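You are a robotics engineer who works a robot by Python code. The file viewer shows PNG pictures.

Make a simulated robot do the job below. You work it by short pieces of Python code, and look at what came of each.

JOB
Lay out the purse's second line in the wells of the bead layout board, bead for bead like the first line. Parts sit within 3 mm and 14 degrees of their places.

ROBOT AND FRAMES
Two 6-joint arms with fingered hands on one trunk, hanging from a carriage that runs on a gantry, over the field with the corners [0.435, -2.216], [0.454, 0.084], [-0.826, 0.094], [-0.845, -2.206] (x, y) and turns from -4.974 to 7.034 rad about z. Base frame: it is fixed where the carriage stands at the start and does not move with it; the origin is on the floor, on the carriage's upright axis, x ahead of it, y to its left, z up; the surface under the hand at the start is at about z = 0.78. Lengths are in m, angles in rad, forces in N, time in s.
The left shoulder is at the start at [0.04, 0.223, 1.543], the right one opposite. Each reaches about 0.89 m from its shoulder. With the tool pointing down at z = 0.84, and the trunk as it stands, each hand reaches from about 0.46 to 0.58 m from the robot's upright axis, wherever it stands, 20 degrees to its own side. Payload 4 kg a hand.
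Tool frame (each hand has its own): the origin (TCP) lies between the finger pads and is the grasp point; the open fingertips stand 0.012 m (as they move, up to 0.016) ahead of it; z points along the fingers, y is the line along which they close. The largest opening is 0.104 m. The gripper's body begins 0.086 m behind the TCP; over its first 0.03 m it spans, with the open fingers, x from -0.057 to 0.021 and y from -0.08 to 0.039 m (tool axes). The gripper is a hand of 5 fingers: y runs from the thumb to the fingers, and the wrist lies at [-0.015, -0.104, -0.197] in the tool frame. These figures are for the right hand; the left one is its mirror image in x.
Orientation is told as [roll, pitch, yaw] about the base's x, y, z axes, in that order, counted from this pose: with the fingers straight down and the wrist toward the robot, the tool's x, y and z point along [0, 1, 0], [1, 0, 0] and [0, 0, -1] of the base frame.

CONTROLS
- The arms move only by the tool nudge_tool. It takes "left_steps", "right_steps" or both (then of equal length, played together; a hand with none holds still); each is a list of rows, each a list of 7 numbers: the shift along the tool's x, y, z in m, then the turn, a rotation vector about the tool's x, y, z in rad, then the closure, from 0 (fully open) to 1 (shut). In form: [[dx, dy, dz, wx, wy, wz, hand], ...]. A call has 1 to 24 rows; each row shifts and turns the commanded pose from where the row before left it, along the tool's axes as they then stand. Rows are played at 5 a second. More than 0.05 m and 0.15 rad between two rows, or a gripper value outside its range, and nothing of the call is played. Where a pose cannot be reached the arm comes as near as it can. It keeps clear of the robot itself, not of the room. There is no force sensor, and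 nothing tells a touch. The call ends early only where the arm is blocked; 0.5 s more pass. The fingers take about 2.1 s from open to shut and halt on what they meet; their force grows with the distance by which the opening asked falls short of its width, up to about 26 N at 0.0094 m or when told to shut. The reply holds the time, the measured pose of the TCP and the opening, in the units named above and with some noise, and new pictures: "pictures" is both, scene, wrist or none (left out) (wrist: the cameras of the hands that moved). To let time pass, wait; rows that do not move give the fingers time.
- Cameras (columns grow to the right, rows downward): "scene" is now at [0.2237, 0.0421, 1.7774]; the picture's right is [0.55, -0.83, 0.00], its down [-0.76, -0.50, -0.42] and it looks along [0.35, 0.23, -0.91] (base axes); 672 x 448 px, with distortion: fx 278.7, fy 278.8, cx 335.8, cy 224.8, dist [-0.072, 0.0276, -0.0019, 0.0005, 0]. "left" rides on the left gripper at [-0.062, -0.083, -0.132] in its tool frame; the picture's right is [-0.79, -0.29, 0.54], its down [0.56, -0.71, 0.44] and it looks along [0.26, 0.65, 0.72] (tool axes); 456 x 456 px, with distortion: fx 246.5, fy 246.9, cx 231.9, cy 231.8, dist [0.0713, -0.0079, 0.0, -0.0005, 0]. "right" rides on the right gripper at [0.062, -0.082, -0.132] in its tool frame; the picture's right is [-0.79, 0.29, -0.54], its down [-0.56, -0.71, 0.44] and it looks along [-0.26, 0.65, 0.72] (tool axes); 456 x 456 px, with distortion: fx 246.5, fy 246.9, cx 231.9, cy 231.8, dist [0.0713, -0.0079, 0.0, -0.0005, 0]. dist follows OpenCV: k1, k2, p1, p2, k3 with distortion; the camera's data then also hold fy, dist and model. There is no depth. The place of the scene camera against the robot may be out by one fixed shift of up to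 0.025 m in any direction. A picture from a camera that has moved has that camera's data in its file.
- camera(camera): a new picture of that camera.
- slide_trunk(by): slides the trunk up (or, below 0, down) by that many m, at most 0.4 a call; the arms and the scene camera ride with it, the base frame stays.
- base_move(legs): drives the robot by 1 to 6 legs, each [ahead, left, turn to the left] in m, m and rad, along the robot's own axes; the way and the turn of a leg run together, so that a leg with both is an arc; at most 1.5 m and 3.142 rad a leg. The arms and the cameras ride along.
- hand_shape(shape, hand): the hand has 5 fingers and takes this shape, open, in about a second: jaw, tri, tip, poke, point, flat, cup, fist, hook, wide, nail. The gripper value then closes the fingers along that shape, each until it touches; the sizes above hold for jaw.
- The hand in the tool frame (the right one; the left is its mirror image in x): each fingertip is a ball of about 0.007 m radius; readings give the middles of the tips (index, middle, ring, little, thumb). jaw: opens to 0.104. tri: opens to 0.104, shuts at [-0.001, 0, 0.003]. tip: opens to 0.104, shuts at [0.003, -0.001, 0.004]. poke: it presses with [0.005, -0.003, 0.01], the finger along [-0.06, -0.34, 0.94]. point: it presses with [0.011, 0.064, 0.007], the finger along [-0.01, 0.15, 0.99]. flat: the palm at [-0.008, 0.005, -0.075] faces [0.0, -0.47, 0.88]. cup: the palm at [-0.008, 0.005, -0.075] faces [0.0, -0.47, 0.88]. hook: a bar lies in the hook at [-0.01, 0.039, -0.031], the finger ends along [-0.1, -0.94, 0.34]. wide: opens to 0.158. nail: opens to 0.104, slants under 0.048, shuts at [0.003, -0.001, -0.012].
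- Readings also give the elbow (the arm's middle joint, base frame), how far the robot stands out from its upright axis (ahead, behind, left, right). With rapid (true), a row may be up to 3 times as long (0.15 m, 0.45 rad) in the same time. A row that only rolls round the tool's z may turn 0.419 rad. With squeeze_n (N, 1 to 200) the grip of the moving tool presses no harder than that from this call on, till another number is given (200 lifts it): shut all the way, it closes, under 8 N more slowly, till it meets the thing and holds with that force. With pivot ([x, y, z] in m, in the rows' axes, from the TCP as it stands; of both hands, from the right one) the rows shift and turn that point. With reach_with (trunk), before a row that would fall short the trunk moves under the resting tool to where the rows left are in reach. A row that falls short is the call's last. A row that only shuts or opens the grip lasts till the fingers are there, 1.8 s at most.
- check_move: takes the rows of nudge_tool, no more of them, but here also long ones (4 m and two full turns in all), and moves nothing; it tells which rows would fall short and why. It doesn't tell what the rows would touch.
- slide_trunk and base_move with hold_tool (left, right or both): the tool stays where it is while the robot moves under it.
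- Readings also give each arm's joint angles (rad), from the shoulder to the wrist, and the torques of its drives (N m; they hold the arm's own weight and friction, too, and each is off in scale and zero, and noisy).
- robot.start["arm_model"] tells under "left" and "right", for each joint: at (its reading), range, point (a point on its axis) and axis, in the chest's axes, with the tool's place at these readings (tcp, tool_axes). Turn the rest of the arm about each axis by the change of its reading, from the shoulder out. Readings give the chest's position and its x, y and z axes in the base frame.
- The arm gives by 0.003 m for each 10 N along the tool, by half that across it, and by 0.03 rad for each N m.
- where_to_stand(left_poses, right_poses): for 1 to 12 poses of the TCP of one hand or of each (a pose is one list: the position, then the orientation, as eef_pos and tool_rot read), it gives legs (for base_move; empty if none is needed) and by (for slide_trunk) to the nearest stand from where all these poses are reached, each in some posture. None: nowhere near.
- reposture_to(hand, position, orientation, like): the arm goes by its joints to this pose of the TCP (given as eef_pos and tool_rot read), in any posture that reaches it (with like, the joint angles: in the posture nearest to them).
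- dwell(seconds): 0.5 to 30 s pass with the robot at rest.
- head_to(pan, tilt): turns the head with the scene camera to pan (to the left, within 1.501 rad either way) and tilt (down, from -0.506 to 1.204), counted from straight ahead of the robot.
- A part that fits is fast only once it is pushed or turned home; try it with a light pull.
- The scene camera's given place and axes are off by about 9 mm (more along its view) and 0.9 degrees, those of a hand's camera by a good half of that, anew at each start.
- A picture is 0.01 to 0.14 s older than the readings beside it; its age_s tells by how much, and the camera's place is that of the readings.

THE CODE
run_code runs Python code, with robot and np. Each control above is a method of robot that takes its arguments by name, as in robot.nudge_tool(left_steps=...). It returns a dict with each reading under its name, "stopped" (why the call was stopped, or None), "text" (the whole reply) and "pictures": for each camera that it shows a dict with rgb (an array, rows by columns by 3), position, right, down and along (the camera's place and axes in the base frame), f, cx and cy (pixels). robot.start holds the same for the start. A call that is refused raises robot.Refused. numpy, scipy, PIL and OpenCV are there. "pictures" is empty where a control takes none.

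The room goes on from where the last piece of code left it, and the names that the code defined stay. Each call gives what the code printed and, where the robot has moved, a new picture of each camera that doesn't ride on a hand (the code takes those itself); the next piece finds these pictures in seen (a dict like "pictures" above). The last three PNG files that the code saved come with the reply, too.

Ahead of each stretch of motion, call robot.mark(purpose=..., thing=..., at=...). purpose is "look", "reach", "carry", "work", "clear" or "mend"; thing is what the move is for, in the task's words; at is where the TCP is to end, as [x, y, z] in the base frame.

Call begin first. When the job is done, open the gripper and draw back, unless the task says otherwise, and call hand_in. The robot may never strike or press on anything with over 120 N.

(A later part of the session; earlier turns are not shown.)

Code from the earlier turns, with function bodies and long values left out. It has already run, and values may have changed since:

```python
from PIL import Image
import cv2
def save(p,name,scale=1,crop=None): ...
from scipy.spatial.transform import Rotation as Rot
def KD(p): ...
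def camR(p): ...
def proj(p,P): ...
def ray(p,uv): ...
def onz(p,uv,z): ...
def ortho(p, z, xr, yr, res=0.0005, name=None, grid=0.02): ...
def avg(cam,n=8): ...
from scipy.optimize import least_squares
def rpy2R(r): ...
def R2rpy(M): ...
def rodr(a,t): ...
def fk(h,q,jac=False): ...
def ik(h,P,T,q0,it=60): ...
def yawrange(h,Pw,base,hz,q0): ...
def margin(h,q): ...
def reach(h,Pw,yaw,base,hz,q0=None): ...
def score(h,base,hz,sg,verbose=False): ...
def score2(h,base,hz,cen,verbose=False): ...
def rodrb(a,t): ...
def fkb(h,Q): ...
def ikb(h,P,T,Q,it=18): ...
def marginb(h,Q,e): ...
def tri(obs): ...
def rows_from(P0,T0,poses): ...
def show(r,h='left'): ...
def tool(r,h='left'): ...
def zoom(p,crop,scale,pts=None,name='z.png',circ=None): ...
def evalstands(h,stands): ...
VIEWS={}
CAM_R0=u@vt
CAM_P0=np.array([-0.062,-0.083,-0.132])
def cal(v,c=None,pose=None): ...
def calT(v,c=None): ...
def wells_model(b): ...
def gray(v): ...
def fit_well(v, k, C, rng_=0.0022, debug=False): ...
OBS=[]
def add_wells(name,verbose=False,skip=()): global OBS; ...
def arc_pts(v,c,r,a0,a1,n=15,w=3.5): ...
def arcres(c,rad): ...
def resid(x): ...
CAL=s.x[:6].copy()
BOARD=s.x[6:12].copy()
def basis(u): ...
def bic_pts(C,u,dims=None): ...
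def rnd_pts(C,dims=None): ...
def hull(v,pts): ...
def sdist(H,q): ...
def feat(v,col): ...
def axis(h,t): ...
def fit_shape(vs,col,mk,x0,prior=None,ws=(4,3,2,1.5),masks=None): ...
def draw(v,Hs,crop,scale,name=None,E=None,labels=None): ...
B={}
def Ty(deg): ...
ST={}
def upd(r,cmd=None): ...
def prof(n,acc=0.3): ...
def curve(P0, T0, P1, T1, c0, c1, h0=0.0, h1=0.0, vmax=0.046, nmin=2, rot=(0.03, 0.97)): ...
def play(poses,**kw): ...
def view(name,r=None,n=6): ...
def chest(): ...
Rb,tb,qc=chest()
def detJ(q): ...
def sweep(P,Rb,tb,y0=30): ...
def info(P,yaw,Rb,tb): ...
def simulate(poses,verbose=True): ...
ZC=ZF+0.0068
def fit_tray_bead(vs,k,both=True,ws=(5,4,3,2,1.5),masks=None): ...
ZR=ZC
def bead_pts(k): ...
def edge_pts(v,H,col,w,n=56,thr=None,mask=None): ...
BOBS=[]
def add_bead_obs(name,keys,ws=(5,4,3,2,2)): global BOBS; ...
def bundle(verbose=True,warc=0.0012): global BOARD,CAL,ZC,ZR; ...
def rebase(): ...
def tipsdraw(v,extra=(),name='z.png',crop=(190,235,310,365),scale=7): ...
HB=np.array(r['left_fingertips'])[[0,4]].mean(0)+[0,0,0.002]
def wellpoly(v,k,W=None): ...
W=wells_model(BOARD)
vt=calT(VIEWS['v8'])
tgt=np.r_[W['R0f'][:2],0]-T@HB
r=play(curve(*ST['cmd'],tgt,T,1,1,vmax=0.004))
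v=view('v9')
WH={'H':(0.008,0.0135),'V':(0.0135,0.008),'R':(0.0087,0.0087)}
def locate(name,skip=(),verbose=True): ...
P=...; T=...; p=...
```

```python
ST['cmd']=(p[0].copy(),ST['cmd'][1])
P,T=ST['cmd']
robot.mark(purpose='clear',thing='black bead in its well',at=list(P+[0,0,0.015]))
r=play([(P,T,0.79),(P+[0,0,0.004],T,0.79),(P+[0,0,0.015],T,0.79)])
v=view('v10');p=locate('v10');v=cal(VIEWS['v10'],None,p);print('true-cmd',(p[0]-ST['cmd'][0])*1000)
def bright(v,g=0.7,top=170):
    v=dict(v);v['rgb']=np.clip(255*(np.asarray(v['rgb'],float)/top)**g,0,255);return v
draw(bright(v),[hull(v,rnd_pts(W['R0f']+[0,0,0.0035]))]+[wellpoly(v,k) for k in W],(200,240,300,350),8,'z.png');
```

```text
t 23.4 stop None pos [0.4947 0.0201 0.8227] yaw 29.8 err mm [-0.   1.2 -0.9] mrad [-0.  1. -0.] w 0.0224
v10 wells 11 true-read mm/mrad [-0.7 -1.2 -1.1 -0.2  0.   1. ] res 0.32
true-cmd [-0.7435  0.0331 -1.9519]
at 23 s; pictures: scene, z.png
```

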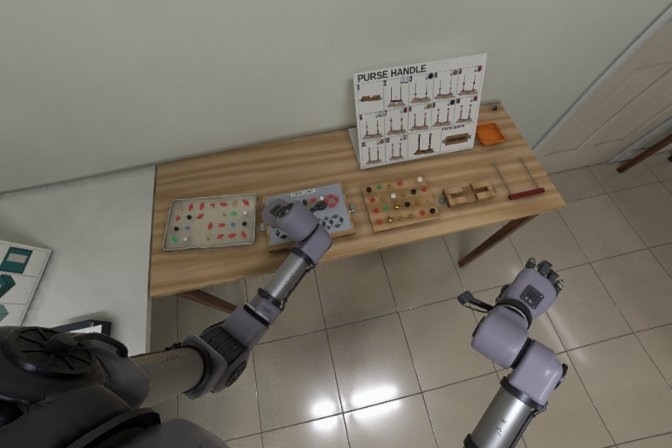

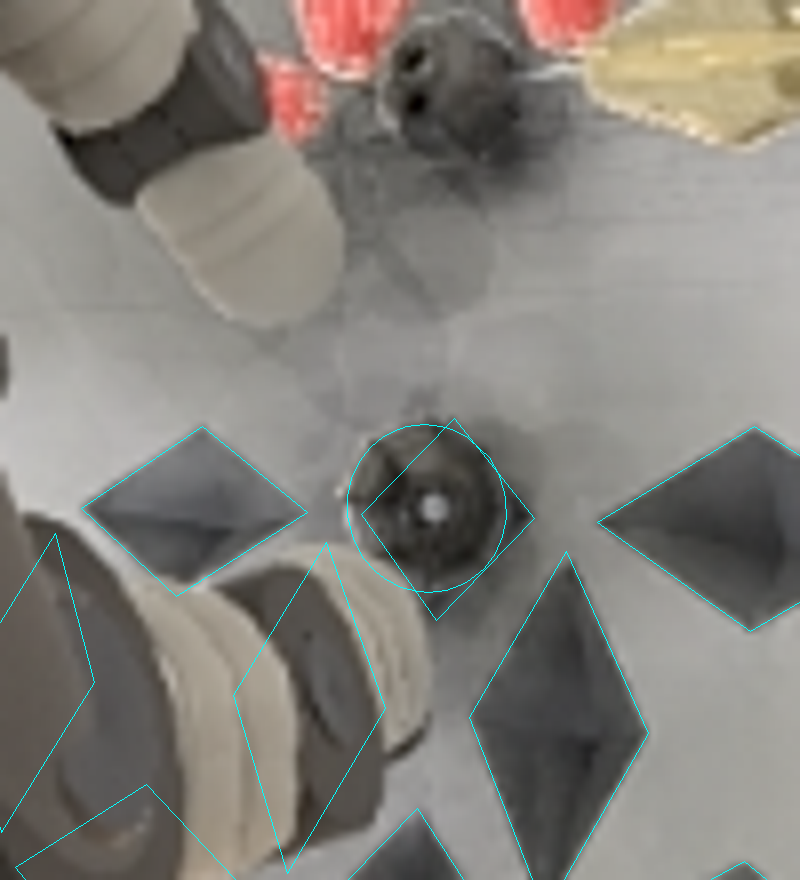

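```python
ims=[]
for n,c in[('v5',(245,299)),('v6',(238,294)),('v7',(237,297)),('v8',(237,297)),('v9',(237,297)),('v10',(253,303))]:
    a=zoom(bright(VIEWS[n],0.6,110),(c[0]-16,c[1]-16,c[0]+16,c[1]+16),11,name=None);cv2.putText(a,n,(5,20),0,0.7,(255,255,0),2);ims.append(a)
Image.fromarray(np.vstack([np.hstack(ims[:3]),np.hstack(ims[3:])])).save('z.png')
zoom(bright(VIEWS['v8'],0.8,220),(230,140,456,270),5,name='z2.png');
```

```text
at 23 s; pictures: z.png, z2.png
```

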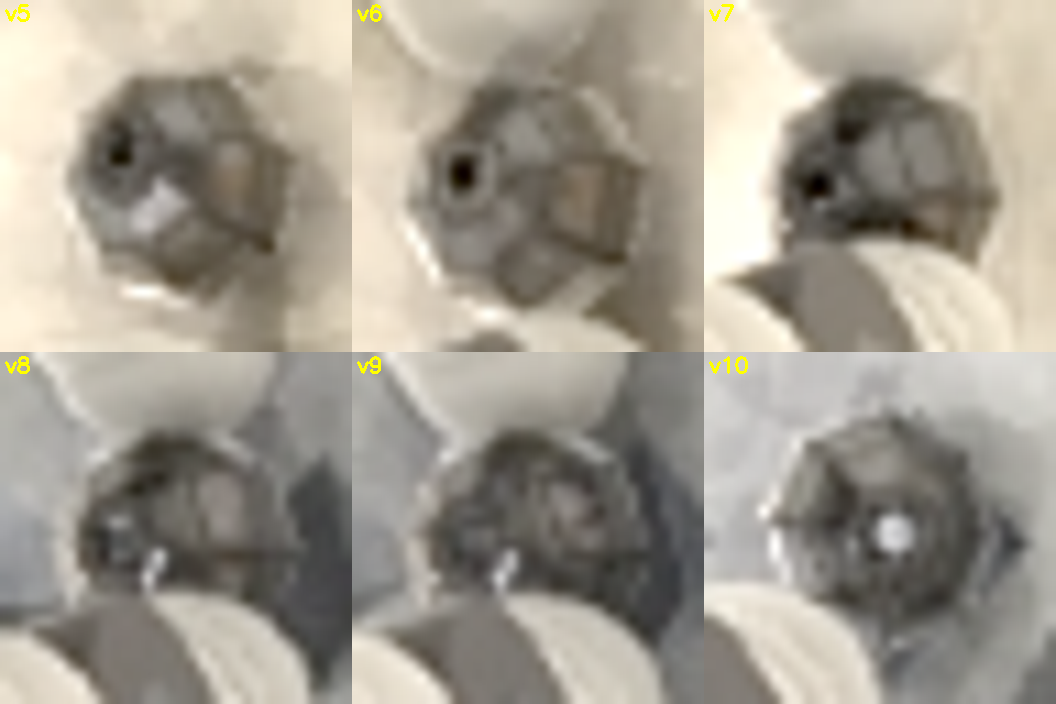

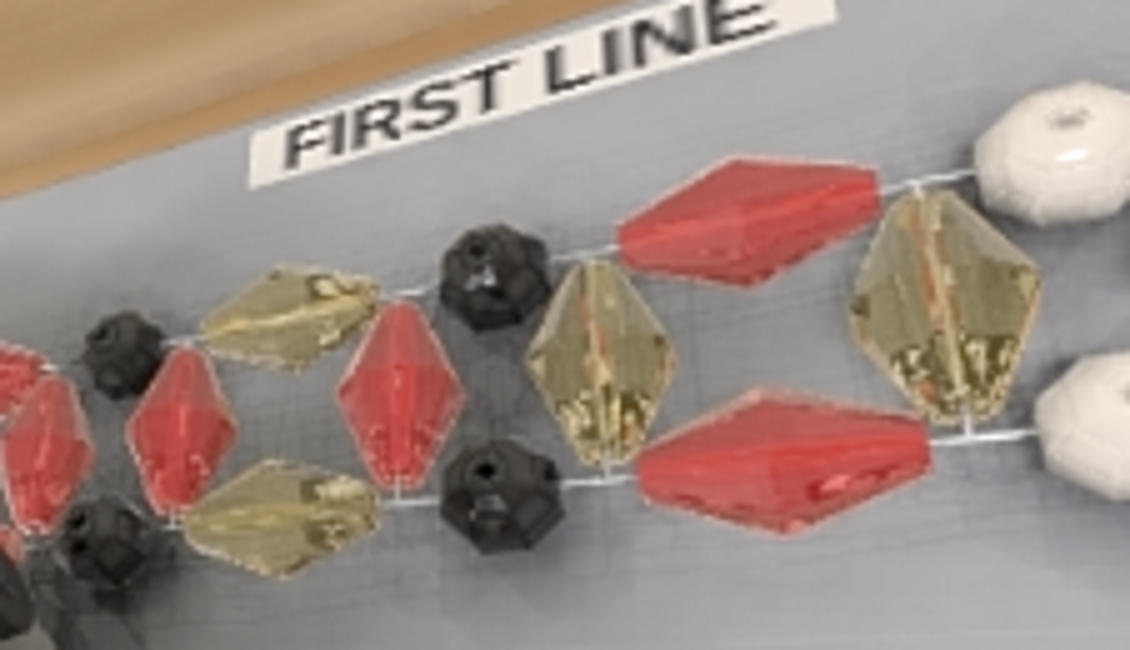

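```python
SK=14.0;MID=np.array([-0.0031,-0.0010,0.0037])
def pose(M,pd,tilt=0.0,roll=0.0,off=None):
    a=np.array([np.cos(np.radians(pd)),np.sin(np.radians(pd)),0]);b=np.array([-a[1],a[0],0])
    T=rodr(b,np.radians(roll))@rodr(a,np.radians(tilt))@Ty(pd+SK)
    return np.array(M,float)-T@(MID if off is None else off),T
v=cal(VIEWS['v10'],None,p)
f=fit_shape([v],'black',lambda x:rnd_pts(W['R0f']+[0,0,x[0]]),[0.004],ws=(2,1.5));print(f[:3])
C=W['R0f']+[0,0,0.004];u=v['position']-C;u/=np.linalg.norm(u);ang=np.degrees(np.arccos(u[2]));pd=np.degrees(np.arctan2(u[0],-u[1]));print(u,ang,pd)
ST['cmd']=(p[0]+[0,0,0.002],ST['cmd'][1])
robot.mark(purpose='mend',thing='black bead that rolled in its well',at=list(C+[0,0,0.008]))
Pg,Tg=pose(C+[0,0,0.0042],pd,ang/2)
po=curve(*ST['cmd'],Pg+[0,0,0.006],Tg,0.79,0.79,h0=0,h1=0.008,rot=(0,0.7));assert simulate(po)
r=play(po);v=view('v11');p=locate('v11');v=cal(VIEWS['v11'],None,p);print('true-cmd',(p[0]-ST['cmd'][0])*1000)
tp=p[0]+np.array(r['left_fingertips'])[[0,4]]@p[1].T;print((tp-C)*1000)
draw(bright(v),[hull(v,rnd_pts(C))]+[wellpoly(v,k) for k in W]+[hull(v,rnd_pts(t)) for t in tp],(200,240,300,350),8,'z.png');
```

```text
(array([0.0038]), 1.0347931404224007, 56)
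[-0.1898 -0.4972  0.8466] 32.15611251202375 -20.896020145465048
sim n 10 err 0.0000 maxdq 0.12 lim/det [ 0.41 35.23] True
t 25.6 stop None pos [0.4962 0.0181 0.8113] yaw -7.2 err mm [ 0.5  1.3 -1.3] mrad [3. 7. 5.] w 0.0204
v11 wells 12 true-read mm/mrad [-1.3 -1.5 -0.1 -0.7 -0.   0.5] res 0.41
true-cmd [-0.7663 -0.1457 -1.4308]
[[ 16.4461  -5.5687   8.0918]
 [-18.277    4.3485   8.4411]]
at 26 s; pictures: scene, z.png
```

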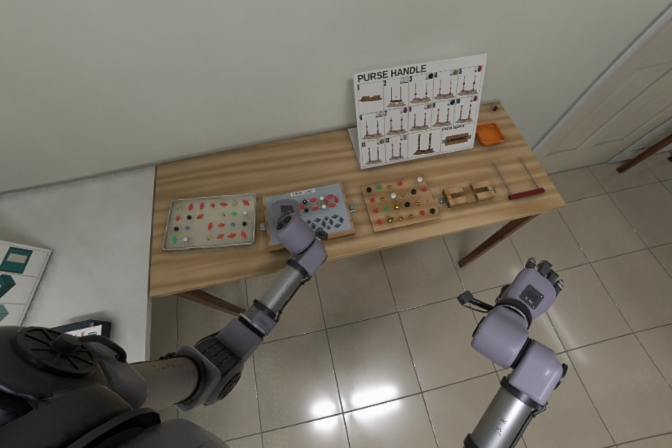

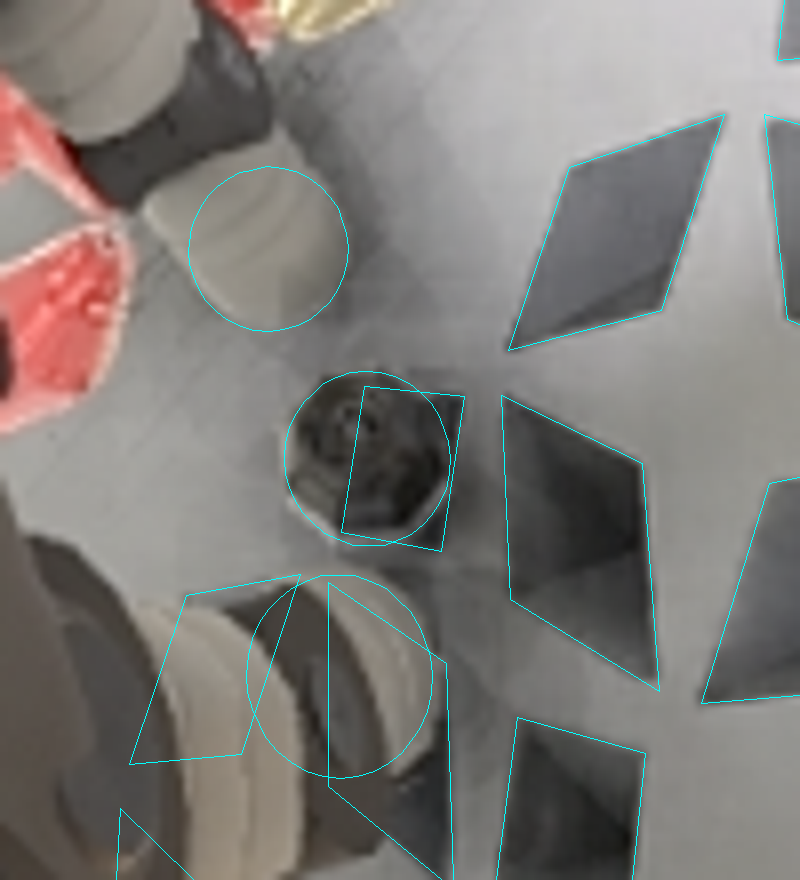

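```python
def holedir(v,px,C,rad=0.0066):
    d=ray(v,px)[0];o=v['position']-C;b=d@o;t=-b-np.sqrt(max(b*b-(o@o-rad*rad),0));u=(o+d*t);u/=np.linalg.norm(u)
    return u,round(float(np.degrees(np.arccos(u[2]))),1),round(float(np.degrees(np.arctan2(u[1],u[0]))))
print(holedir(v,(244.25,292),C),u)
ST['cmd']=(p[0].copy(),p[1].copy())
Pg,Tg=pose(C+[0,0,0.0040],pd,ang/2)
po=curve(*ST['cmd'],Pg,Tg,0.79,0.79,vmax=0.004)
r=play(po+[(Pg,Tg,1.0),(Pg,Tg,1.0)],squeeze_n=3)
def look(name,C=None,crop=(200,245,290,345),sc=9,out='z.png',extra=()):
    view(name);p=locate(name);v=cal(VIEWS[name],None,p);print('true-cmd',((p[0]-ST['cmd'][0])*1000).round(1))
    tp=p[0]+np.array(ST['r']['left_fingertips'])[[0,4]]@p[1].T
    if C is not None: print('tips-C',((tp-C)*1000).round(1).tolist())
    draw(bright(v),([hull(v,rnd_pts(C))] if C is not None else [])+[wellpoly(v,k) for k in W]+[hull(v,rnd_pts(t)) for t in tp]+list(extra),crop,sc,out)
    return v,p
v,p=look('v12',C)
```

```text
(array([-0.112 , -0.6569,  0.7456]), 41.8, -100) [-0.1898 -0.4972  0.8466]
t 27.0 stop None pos [0.4998 0.0156 0.8095] yaw -7.7 err mm [ 4.1 -1.2  3.1] mrad [-5. -9. -5.] w 0.0027
v12 wells 13 true-read mm/mrad [-0.1 -0.8  1.  -0.6  0.   0.2] res 0.4
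true-cmd [ 4. -2.  4.]
tips-C [[16.4, -6.4, 6.3], [-7.2, 3.6, 7.6]]
at 27 s; pictures: scene, z.png
```

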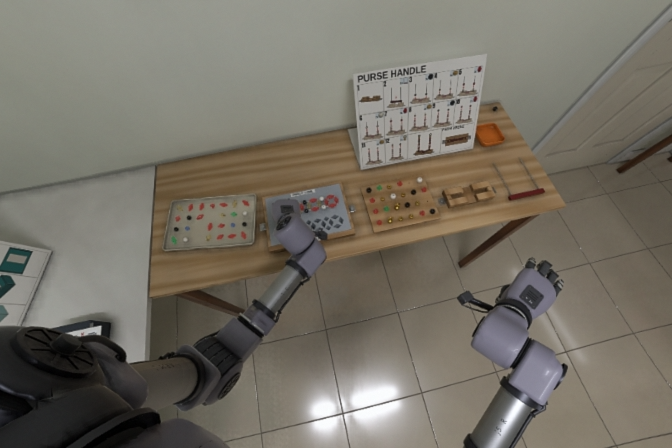

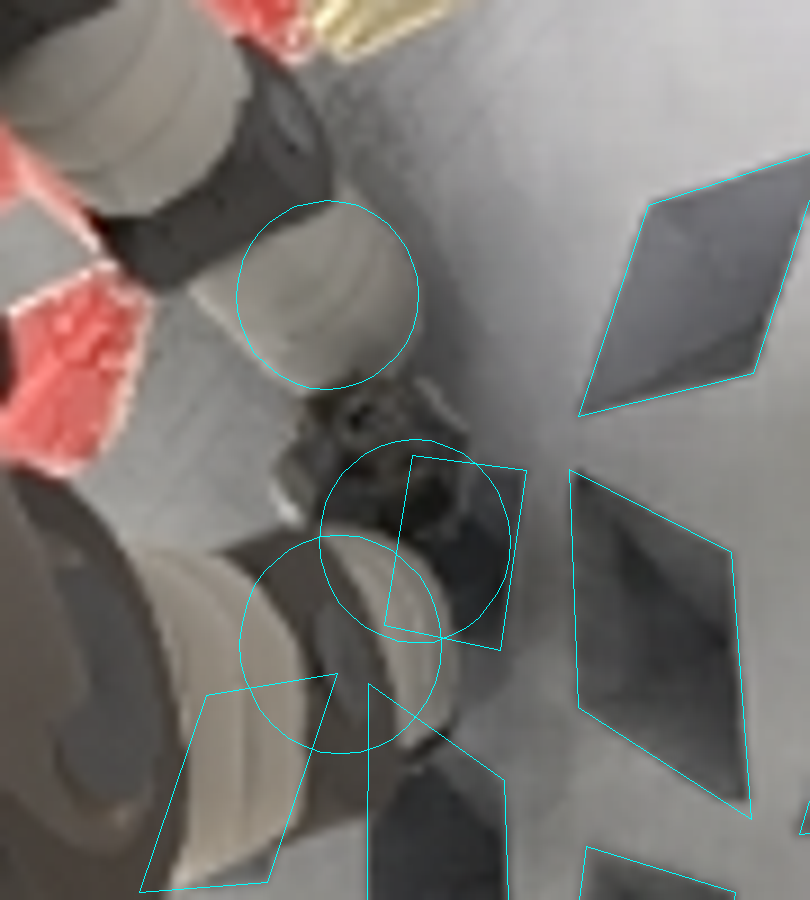

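```python
print(ST['r']['text'])
print(VIEWS['v11']['rd']['left_joint torques'],VIEWS['v11']['rd']['left_joint angles'],VIEWS['v11']['rd']['chest position'],VIEWS['v11']['rd']['left_fingertips'])
for n in('v8','v9','v10','v11','v12'):
    pp=locate(n,verbose=False);q=np.array(VIEWS[n]['rd']['left_joint angles']);print(n,'true - Rb fk',pp[0]-Rb@fk('left',q)[0])
a=robot.camera(camera='left')['pictures']['left'];save(bright(a),'l.png',2)
```

```text
clock: 27.0
left_eef_pos: [0.4998, 0.0156, 0.8095]
left_tool_rot: [0.269, -0.077, -0.134]
left_width: 0.0027
left_shape: tip
left_fingertips: [[-0.0065, 0.0117, 0.0056], [0.01, -0.0035, -0.0472], [0.0255, -0.0069, -0.0544], [0.0412, -0.0098, -0.0612], [0.0009, -0.0129, 0.0043]]
left_joint angles: [-0.058, 0.016, 0.0, 1.522, -0.693, -1.107, 0.819]
left_joint torques: [2.92, -0.1, 0.01, 3.0, -0.33, -0.5, 0.08]
left_elbow: [0.1337, 0.1874, 1.0185]
right_eef_pos: [0.1569, -0.4858, 0.9443]
right_tool_rot: [-0.116, -0.501, -1.027]
right_width: 0.1034
right_shape: jaw
right_fingertips: [[0.0114, 0.0588, 0.0029], [-0.0094, 0.059, 0.0038], [-0.0306, 0.0581, 0.0004], [-0.0544, 0.0549, -0.0185], [0.0006, -0.059, 0.0024]]
right_joint angles: [0.002, 0.0, 0.0, 1.899, 2.751, 0.806, -2.848]
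right_joint torques: [8.45, -0.37, -1.03, 6.84, 0.22, -1.11, 0.03]
right_elbow: [-0.1836, -0.1348, 1.0181]
left joints allow a turn about the tool's z of: [3.665, -2.094]
trunk travel left (down, up): [-0.536, 0.264]
robot x, y, heading: [-0.075, 0.0725, -0.825]
stands out: [0.627, 0.094, 0.427, 0.278]
chest position: [-0.0705, 0.0706, 1.3627]
chest axes: [[0.6788, -0.7343, 0.0008], [0.7343, 0.6788, 0.0003], [-0.0008, 0.0003, 1.0]]
head pan, tilt: [0.585, 1.138]
[8.28, 2.23, 0.19, 6.11, -1.34, 0.32, 0.19] [-0.056, 0.012, 0.0, 1.531, -0.684, -1.133, 0.806] [-0.07, 0.0717, 1.3632] [[-0.0067, 0.0167, 0.0045], [0.01, -0.0035, -0.0472], [0.0255, -0.0069, -0.0544], [0.0412, -0.0098, -0.0612], [-0.0007, -0.0189, 0.0036]]
v8 true - Rb fk [-0.0693  0.0705  1.364 ]
v9 true - Rb fk [-0.0688  0.0716  1.3642]
v10 true - Rb fk [-0.07    0.0712  1.3636]
v11 true - Rb fk [-0.0703  0.0706  1.3642]
v12 true - Rb fk [-0.0689  0.0699  1.3644]
at 27 s; pictures: l.png
```

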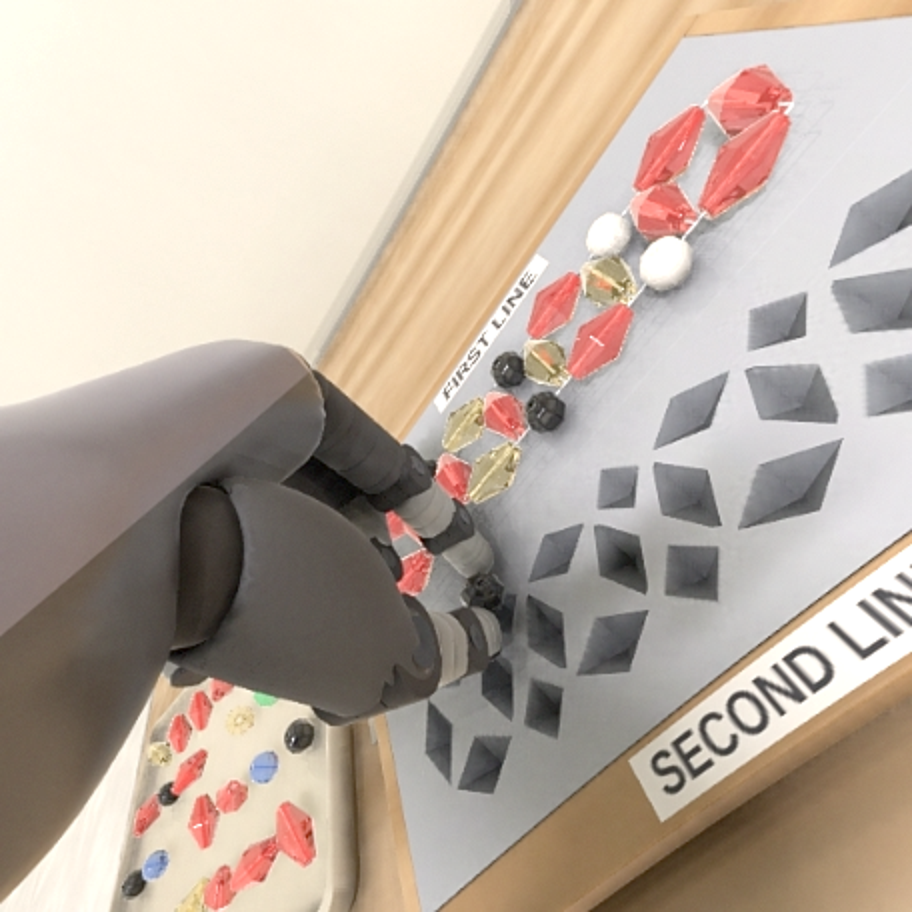

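```python
for n in('v4','v5','v6','v7','v8','v9','v10'): print(n,VIEWS[n]['rd']['left_joint torques'])
P,T=ST['cmd']
r=play([(P+[0,0,0.003],T,1.0),(P+[0,0,0.006],T,1.0),(P+[0,0,0.0075],T,1.0)],squeeze_n=3);print(r['left_joint torques'],r['left_fingertips'])
v,p=look('v13',C)
zoom(bright(v,0.6,130),(220,275,260,315),18,name='z2.png');
```

```text
v4 [1.32, 11.52, 0.12, 2.3, -1.31, -0.2, 0.1]
v5 [0.25, 13.13, 0.15, 2.71, -1.21, -0.09, 0.2]
v6 [-0.22, 12.05, -0.03, 2.85, -1.03, -0.17, 0.15]
v7 [0.47, 12.77, 0.28, 3.08, -1.19, -0.19, 0.15]
v8 [8.21, 2.53, 0.09, 6.47, -1.39, 0.01, 0.12]
v9 [6.86, 1.49, 0.02, 5.09, -1.15, 0.0, 0.14]
v10 [9.39, 2.53, 0.15, 5.92, -1.5, 0.12, 0.18]
t 28.1 stop None pos [0.4973 0.0181 0.8136] yaw -7.7 err mm [ 1.6  1.3 -0.3] mrad [ 0.  1. -5.] w 0.0059
[8.17, 1.57, 0.17, 6.14, -1.43, 0.28, 0.15] [[-0.006, 0.0041, 0.0024], [0.0099, -0.0041, -0.0533], [0.0274, -0.0057, -0.0613], [0.0425, -0.0089, -0.0649], [-0.0012, -0.0091, 0.002]]
v13 wells 12 true-read mm/mrad [-1.9 -1.  -0.6 -0.9 -0.1  2.1] res 0.43
true-cmd [-0.3  0.3 -0.9]
tips-C [[4.3, -3.4, 11.4], [-8.3, 2.8, 12.2]]
at 28 s; pictures: scene, z.png, z2.png
```

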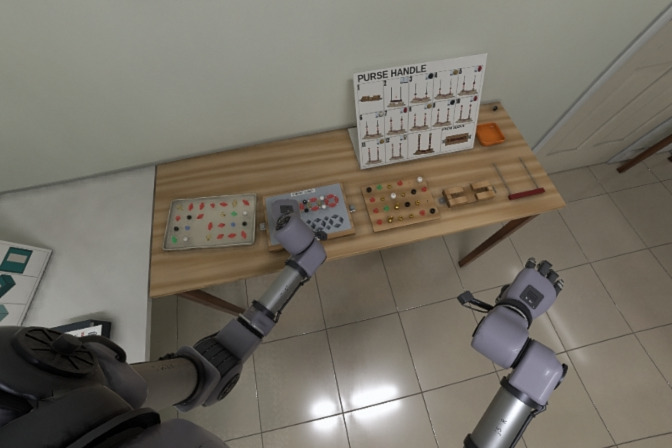

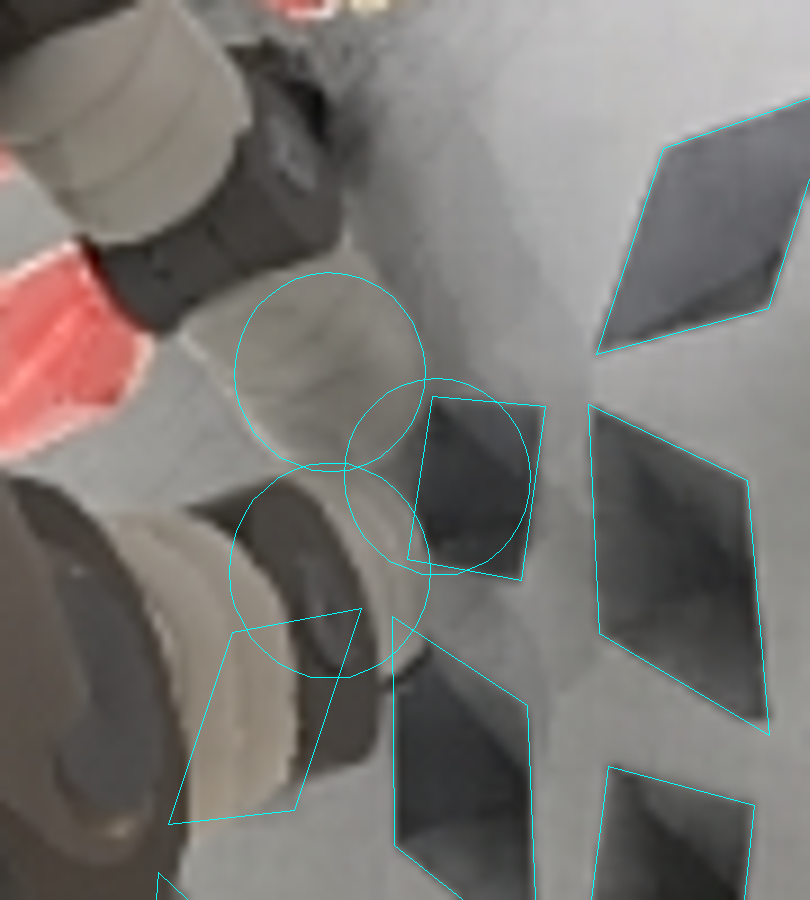

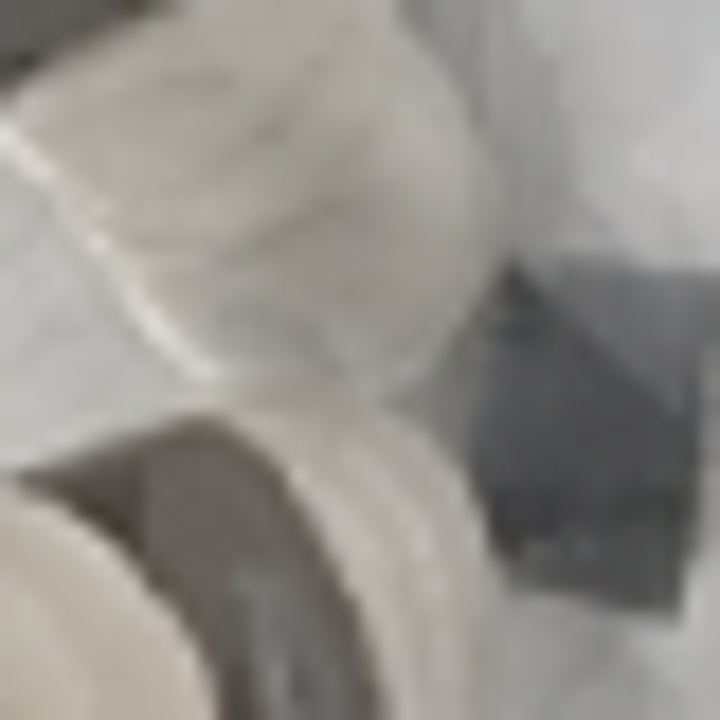

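```python
save(bright(VIEWS['v13'],0.8,220),'l.png',2)
S2=avg('scene',10);save(S2,'s.png',4,(130,150,400,310));save(S2,'s2.png',1.8)
```

```text
at 28 s; pictures: l.png, s.png, s2.png
```

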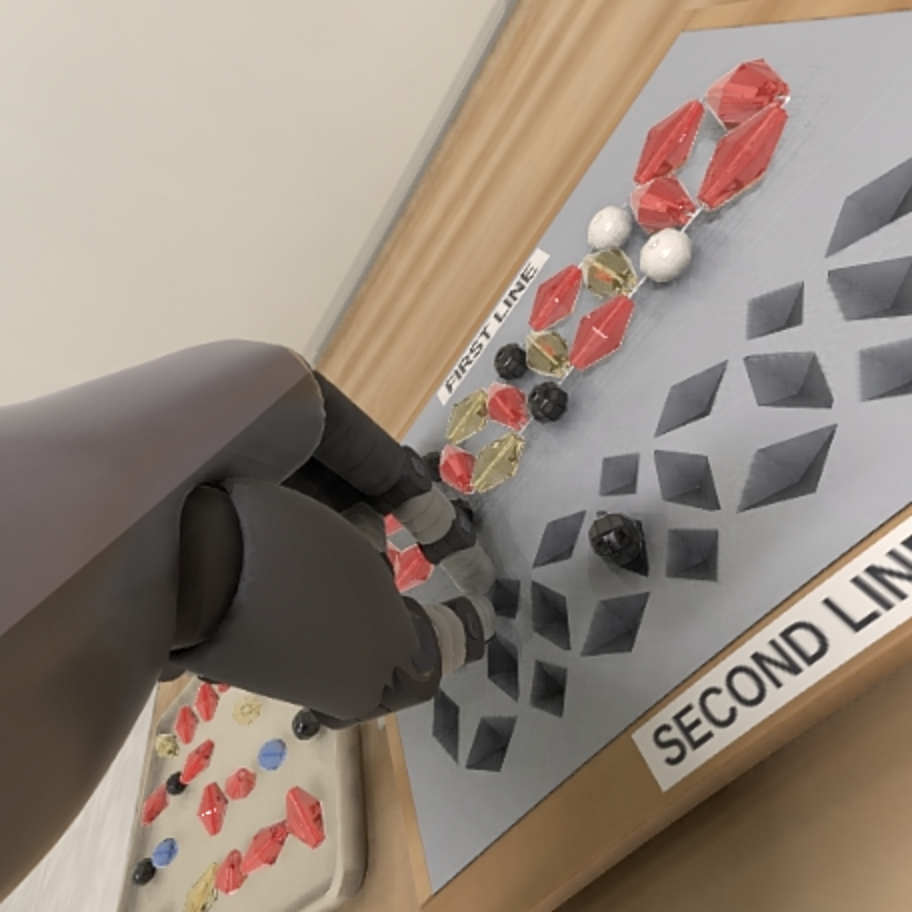

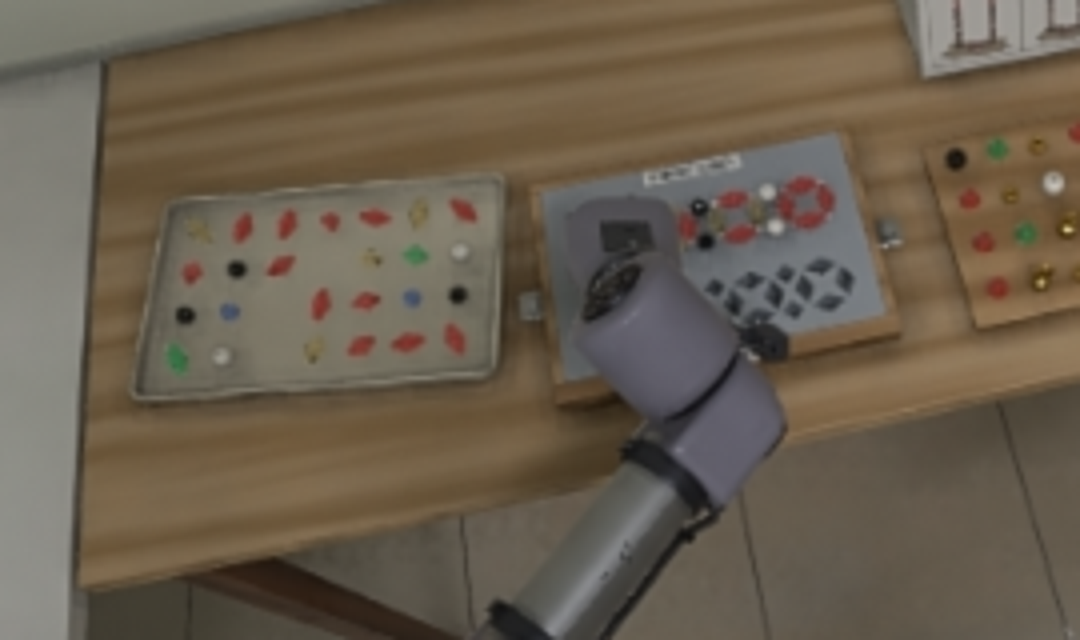

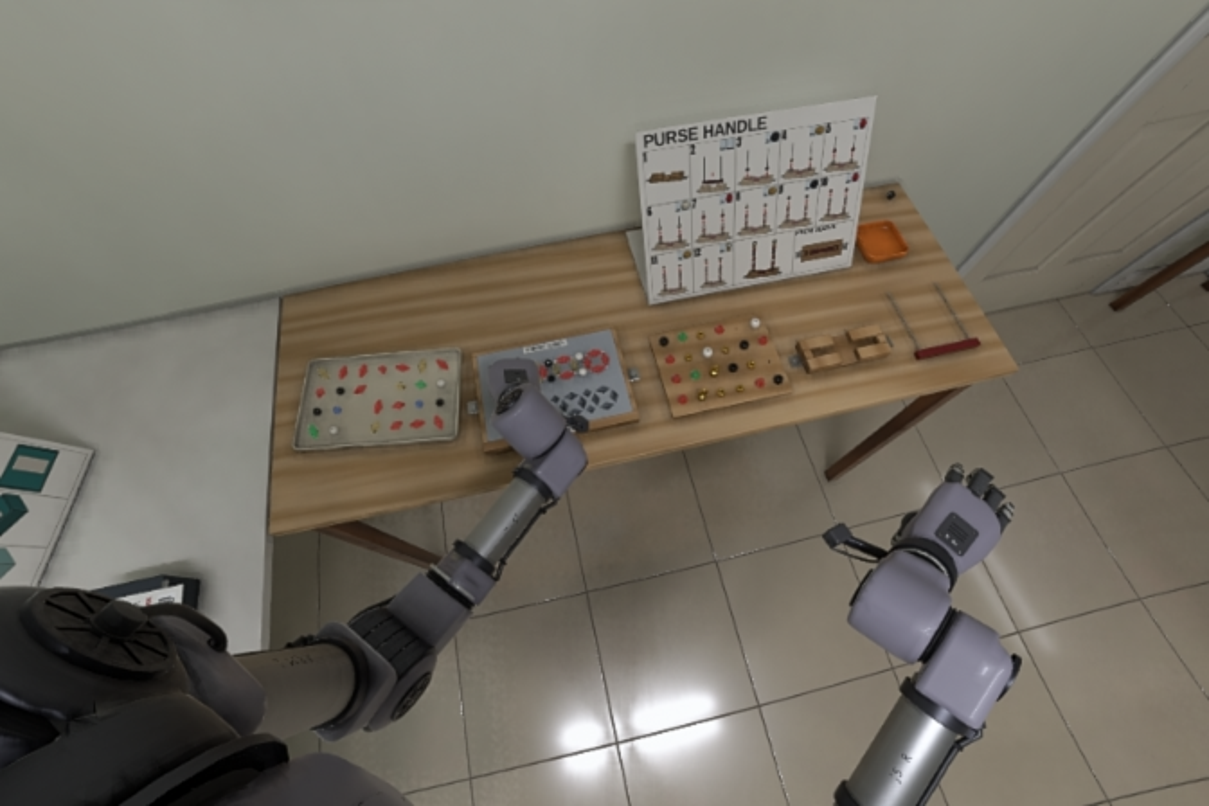

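```python
zoom(bright(avg('left',16),0.6,130),(288,248,330,290),18,name='z2.png');
TB=np.array([-0.0695,0.0710,1.364])
for n,raw in VIEWS.items():
    rd=raw['rd'];P,T=tool(rd);q=np.array(rd['left_joint angles']);ch=np.array(rd['chest position']);hd=rd['robot x, y, heading'][2]
    if n in('v0','v1'): Rc=np.eye(3)
    else: Rc=rodr(np.array([0,0,1.]),-0.8247)
    Pf,Tf=fk('left',q);c0=np.array([0,0,1.543]) if n in('v0','v1') else np.array([-0.070,0.071,{'v2':1.543,'v3':1.423}.get(n,1.363)])
    Pf=Rc@Pf+c0;Pp=raw['position']-T@CAM_P0
    print(n,'eef-fk',((P-Pf)*1000).round(1),'pic-fk',((Pp-Pf)*1000).round(1),'rot eef-fk',(Rot.from_matrix(T@(Rc@Tf).T).as_rotvec()*1000).round(1),'pic-eef',(Rot.from_matrix(camR(raw).T@CAM_R0@T.T).as_rotvec()*1000).round(1),ch)
```

```text
v0 eef-fk [ 0.9 -0.7  0.9] pic-fk [-1.1  0.2  0.5] rot eef-fk [-0.2 -1.2 -1. ] pic-eef [-0.2  0.2 -0.1] [0.0006 0.0004 1.5431]
v1 eef-fk [ 1.  -0.6  1. ] pic-fk [-1.   0.3  0.6] rot eef-fk [-0.2 -1.2 -1. ] pic-eef [-0.2  0.1 -0.1] [0.0006 0.0004 1.5431]
v2 eef-fk [-0.4 -0.8  1.6] pic-fk [ 0.7 -0.6  0.9] rot eef-fk [-1.7  0.1  1.7] pic-eef [ 0.  -0.4 -1.1] [-0.0691  0.0698  1.5423]
v3 eef-fk [-0.4 -0.7  0.1] pic-fk [ 0.1 -1.3  1. ] rot eef-fk [-1.7  0.1 -0.3] pic-eef [ 0.  -0.1  1.3] [-0.0704  0.071   1.4222]
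v4 eef-fk [ 0.8 -1.3  1.3] pic-fk [ 0.7 -0.5  1.5] rot eef-fk [-1.2 -1.9 -1.8] pic-eef [-0.7  3.3  0.5] [-0.0699  0.0716  1.3632]
v5 eef-fk [-0.3 -0.3  0.5] pic-fk [-1.7 -0.3 -0.5] rot eef-fk [-1.4 -1.  -0.5] pic-eef [ 0.4  3.  -0.5] [-0.0699  0.0716  1.3632]
v6 eef-fk [-0.2  0.4  0.8] pic-fk [-1.2 -0.7  1.1] rot eef-fk [-0.4 -1.   1.1] pic-eef [-0.   2.5 -0.4] [-0.0698  0.0717  1.3632]
v7 eef-fk [-0.8  0.7 -0.2] pic-fk [-1.9  0.5  0.6] rot eef-fk [0.5 1.1 0.5] pic-eef [-0.3  1.3  1.2] [-0.0699  0.0717  1.3632]
v8 eef-fk [ 0.2 -2.1  1. ] pic-fk [-1.1  0.5  0.7] rot eef-fk [-1.9 -2.1 -1. ] pic-eef [-0.6  2.6  1.1] [-0.0699  0.0717  1.3632]
v9 eef-fk [0.2 1.  0.5] pic-fk [-0.5 -1.4  0.2] rot eef-fk [0.1 0.3 0.2] pic-eef [-0.1  0.4 -1. ] [-0.0698  0.0716  1.3633]
v10 eef-fk [ 0.1 -0.   1.2] pic-fk [-1.  -0.6  0.8] rot eef-fk [-1.7 -0.3  0.4] pic-eef [ 0.5  0.6 -0. ] [-0.0699  0.0717  1.3632]
v11 eef-fk [ 0.3 -0.3  0.8] pic-fk [-1.2 -0.4  0.3] rot eef-fk [-0.1 -1.8  1.6] pic-eef [-1.5  2.4 -0.3] [-0.07    0.0717  1.3632]
v12 eef-fk [ 0.6 -1.8 -0. ] pic-fk [-0.2 -1.   1.1] rot eef-fk [-0.6 -1.9  0.4] pic-eef [-2.1  1.1 -2.2] [-0.0705  0.0706  1.3627]
v13 eef-fk [1.  0.2 0.6] pic-fk [-1.  -0.4  0.6] rot eef-fk [ 1.7  0.3 -1.6] pic-eef [-0.4 -0.6  0.9] [-0.0699  0.07    1.3629]
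at 28 s; pictures: z2.png
```

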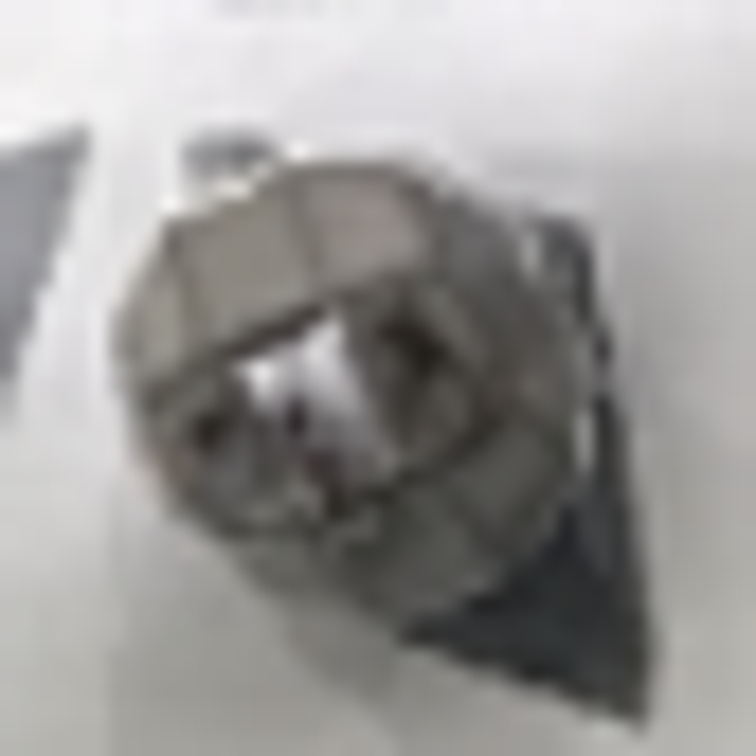

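```python
RC=rodr(np.array([0,0,1.]),-0.8247);CH=np.array([-0.0700,0.0706,1.3637])
def fusepose(rd,raw=None):
    q=np.array(rd['left_joint angles']);Pf,Tf=fk('left',q);ch=np.array(rd['chest position'])
    if abs(rd['robot x, y, heading'][2])<0.1: Rc=np.eye(3);c0=np.array([0,0,1.5437])
    else: Rc=RC;c0=CH+[0,0,0.06*round((ch[2]-1.363)/0.06)]
    Pf=Rc@Pf+c0;Tf=Rc@Tf;Pe=np.array(rd['left_eef_pos']);Te=rpy2R(rd['left_tool_rot'])
    return Pf*0.8+Pe*0.2,Rot.from_rotvec(0.4*Rot.from_matrix(Te@Tf.T).as_rotvec()).as_matrix()@Tf
def tool(r,h='left'): return fusepose(r)
def well_obs(name,skip=()):
    global OBS
    p=locate(name,skip,verbose=False);v=cal(VIEWS[name],None,p);OBS=[o for o in OBS if o[0]!=name]
    for k,C in wells_model(BOARD).items():
        if k in skip: continue
        f=fit_well(v,k,C,0.0016)
        if f is not None and f[3]<0.00018 and f[4]>15 and abs(f[1]/WH[k[0]][0]-1)<0.05 and np.linalg.norm(f[0]-C)<0.0005: OBS.append((name,k,proj(v,f[0])[0]))
for n in('v9','v10','v11','v12','v13'): well_obs(n,skip=('R0f','V1r') if n=='v13' else ('R0f',))
import inspect
def bundle(verbose=True,warc=0.0012,sp=0.0005,sr=0.001):
    global CAL,BOARD,ZC,ZR,PCORR
    keys=sorted(set(o[1] for o in BOBS));names=sorted(set(o[0] for o in OBS)|set(o[0] for o in BOBS));PT={n:tool(VIEWS[n]['rd']) for n in names}
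    def resid(x):
        c=x[:6];W=wells_model(x[6:12]);out=[];vs={}
        for i,n in enumerate(names):
            P,T=PT[n];d=x[16+2*len(keys)+6*i:][:6]
            vs[n]=cal(VIEWS[n],c,(P+d[:3],Rot.from_rotvec(d[3:]).as_matrix()@T))
        for n in names:
            oo=[o for o in OBS if o[0]==n]
            if oo: out+=list(((proj(vs[n],[W[o[1]] for o in oo])-[o[2] for o in oo])/0.12).ravel())
            oo=[o for o in BOBS if o[0]==n]
            if oo: out+=list(((proj(vs[n],[[*x[16+2*keys.index(o[1]):][:2],x[14] if o[1][0]=='b' else x[15]] for o in oo])-[o[2] for o in oo])/np.array([o[3] for o in oo])[:,None]).ravel())
        rad=[x[12]]*4+[x[13]]
        for a in arcres(c,rad): out+=list(a/warc)
        out+=list(c[:3]/0.005)+list(c[3:]/0.01)+[(x[12]-0.007)/0.001,(x[13]-0.008)/0.001,(x[14]-x[15]-0.0003)/0.0007]
        out+=list((x[16+2*len(keys):].reshape(-1,6)/([sp]*3+[sr]*3)).ravel())
        return np.array(out)
    x0=np.r_[CAL,BOARD,0.007,0.0075,ZC,ZR,np.concatenate([B[k]['xy'] for k in keys]),np.zeros(6*len(names))]
    s=least_squares(resid,x0,x_scale=0.001,loss='soft_l1',f_scale=2,max_nfev=10);x=s.x
    sd=np.sqrt(np.diag(np.linalg.inv(s.jac.T@s.jac)))
    CAL=x[:6].copy();BOARD=x[6:12].copy();ZC,ZR=x[14:16]
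    for i,k in enumerate(keys): B[k]['xy']=x[16+2*i:][:2].copy()
    PCORR=dict(zip(names,(x[16+2*len(keys):].reshape(-1,6)*1000).round(1).tolist()))
    if verbose:
        print('CAL',CAL,sd[:6]);print('BOARD',BOARD,sd[6:12]);print('rad,ZC,ZR',x[12:16],sd[12:16],'rms',s.fun.std())
        print('pose corr (mm,mrad)',PCORR)
        print('arcs',[round(float(a.mean()*1000),2) for a in arcres(CAL,[x[12]]*4+[x[13]])])
bundle(warc=0.02);bundle()
```

```text
CAL [-0.0032  0.0073  0.0031 -0.0054  0.0038  0.0068] [0.0006 0.0006 0.0015 0.0015 0.0011 0.0044]
BOARD [ 0.4783 -0.0406  0.7944 -0.0056  0.0561  0.016 ] [0.0005 0.0004 0.0015 0.0045 0.0001 0.    ]
rad,ZC,ZR [0.007  0.0075 0.7906 0.7902] [0.0009 0.001  0.0018 0.0019] rms 1.629861315666253
pose corr (mm,mrad) {'v0': [0.1, 0.1, 0.0, 0.0, -0.0, 0.0], 'v10': [-0.6, -0.0, -0.2, 0.0, 0.0, -0.0], 'v11': [-0.5, -0.5, -0.2, -0.0, 0.0, -0.0], 'v12': [0.7, -0.7, 0.2, -0.0, -0.0, 0.0], 'v13': [-0.7, 0.5, -0.4, 0.0, 0.0, -0.0], 'v2': [-0.0, 0.2, -0.0, 0.0, 0.0, -0.0], 'v3': [0.5, 0.0, 0.2, -0.0, -0.1, 0.0], 'v4': [0.1, -0.0, 0.0, -0.0, -0.0, 0.0], 'v5': [-0.0, 0.0, 0.0, 0.0, 0.0, -0.0], 'v8': [0.0, -0.4, -0.1, -0.0, -0.0, 0.0], 'v9': [0.6, 0.3, 0.1, -0.0, -0.0, 0.0]}
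arcs [-0.59, 0.4, 1.04, 0.17, 0.36, 0.05]
CAL [-0.0031  0.0074  0.003  -0.0054  0.0038  0.0066] [0.0005 0.0005 0.0005 0.0012 0.0008 0.0034]
BOARD [ 0.4784 -0.0406  0.7946 -0.0058  0.056   0.016 ] [0.0004 0.0004 0.0006 0.0035 0.0001 0.    ]
rad,ZC,ZR [0.0071 0.0075 0.7906 0.7902] [0.0003 0.0004 0.001  0.0011] rms 0.6685414212347749
pose corr (mm,mrad) {'v0': [0.2, 0.1, 0.1, 0.0, -0.1, 0.0], 'v10': [-0.6, 0.1, -0.4, 0.0, 0.0, 0.0], 'v11': [-0.5, -0.4, 0.0, -0.0, 0.0, 0.0], 'v12': [0.8, -0.8, 0.5, -0.1, -0.0, 0.1], 'v13': [-0.7, 0.6, -0.5, 0.0, 0.0, 0.0], 'v2': [-0.1, 0.2, -0.2, 0.1, 0.0, -0.1], 'v3': [0.4, 0.1, 0.5, -0.0, -0.0, 0.0], 'v4': [0.2, -0.2, 0.0, -0.0, -0.0, 0.0], 'v5': [-0.1, -0.0, -0.0, 0.0, 0.0, -0.0], 'v8': [0.0, -0.2, -0.2, -0.0, -0.0, 0.0], 'v9': [0.5, 0.4, 0.1, -0.0, -0.0, 0.0]}
arcs [-0.58, 0.38, 0.89, 0.01, 0.22, -0.08]
at 28 s; pictures: none, as the robot has not moved
```

```python
W=wells_model(BOARD);p=locate('v13',skip=('V1r',));v=cal(VIEWS['v13'],None,p)
f=fit_shape([v],'black',lambda x:rnd_pts(W['V1r']+[0,0,x[0]],(x[1]/1000,x[1]/1000)),[0.003,6.8],ws=(2,1.5));print(f[:3])
c=np.array([288+345/18-.5,248+390/18-.5]);print(c,proj(v,[W['V1r']+[0,0,h] for h in(0.002,0.003,0.004,0.005)]))
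d0=ray(v,c)[0];d1=ray(v,c+np.array([0.93,-0.36])*5)[0];u=d1-d0;u-=d0*(u@d0);u/=np.linalg.norm(u);print('ray',d0,'axis',u)
# well depth from the apex seen in two views
v8=cal(VIEWS['v8'],None,locate('v8'))
a=draw(bright(v8),[wellpoly(v8,k) for k in W]+[np.vstack([proj(v8,W[k]-[0,0,0.004]),proj(v8,W[k]-[0,0,0.008])]) for k in W],(250,280,400,410),7,'z.png')
```

```text
v13 wells 12 true-read mm/mrad [-0.7  0.6 -0.5 -0.4  0.   0.7] res 0.4
(array([0.002 , 7.1935]), 0.8260784317948712, 49)
[306.6667 269.1667] [[308.0928 269.249 ]
 [307.0328 268.8271]
 [305.9646 268.4021]
 [304.8882 267.9737]]
ray [ 0.5311  0.2674 -0.804 ] axis [-0.1996 -0.8827 -0.4254]
v8 wells 10 true-read mm/mrad [ 0.  -0.1 -0.4 -0.1 -0.   0.4] res 0.24
at 28 s; pictures: z.png
```

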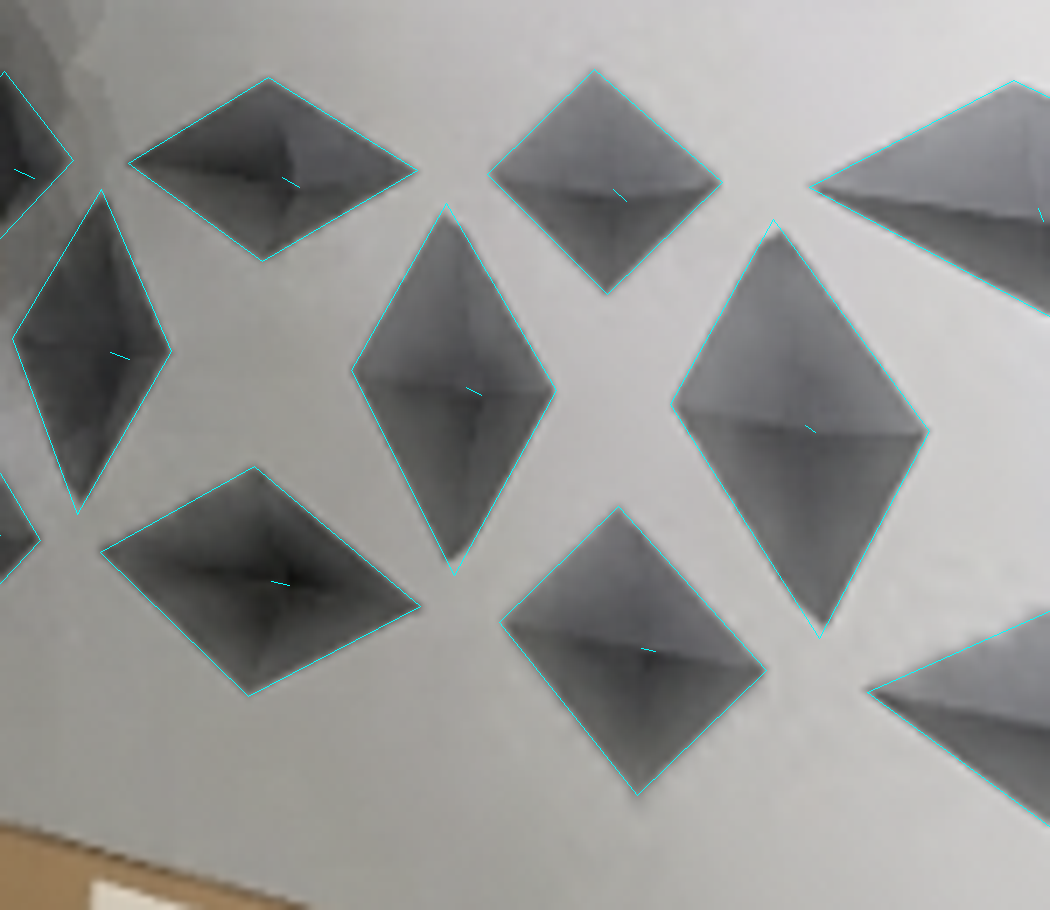

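```python
MID=np.array([-0.0031,-0.0010,0.0040]);ROLL=-2.0
def upd(r,cmd=None):
    ST['r']=r;ST['P'],ST['T']=tool(r)
    ST['cmd']=(ST['P'].copy(),ST['T'].copy()) if cmd is None else cmd
upd(ST['r'],ST['cmd'])
C=W['V1r']+[0,0,0.0033]
Pg,Tg=pose(W['V1r']+[0,0,0.0145],-13,-18,ROLL)
robot.mark(purpose='mend',thing='black bead that rolled into a wrong well',at=list(Pg))
po=curve(*ST['cmd'],Pg,Tg,1.0,0.78,h0=0.012,h1=0.014,nmin=8)
po=[(a,b,0.78) for a,b,c in po];assert simulate(po)
for a,b,c in po: print(((a+b@MID-W['V1r'])*1000).round(1))
```

```text
sim n 8 err 0.0000 maxdq 0.09 lim/det [ 0.41 27.  ] True
[16.2 43.3 17.2]
[14.6 39.1 22.8]
[11.3 30.3 26.3]
[ 7.7 21.  27.4]
[ 4.3 11.7 26.5]
[ 1.2  3.5 22.6]
[ 0.1  0.2 17. ]
[ 0.   0.  14.5]
at 28 s; pictures: none, as the robot has not moved
```

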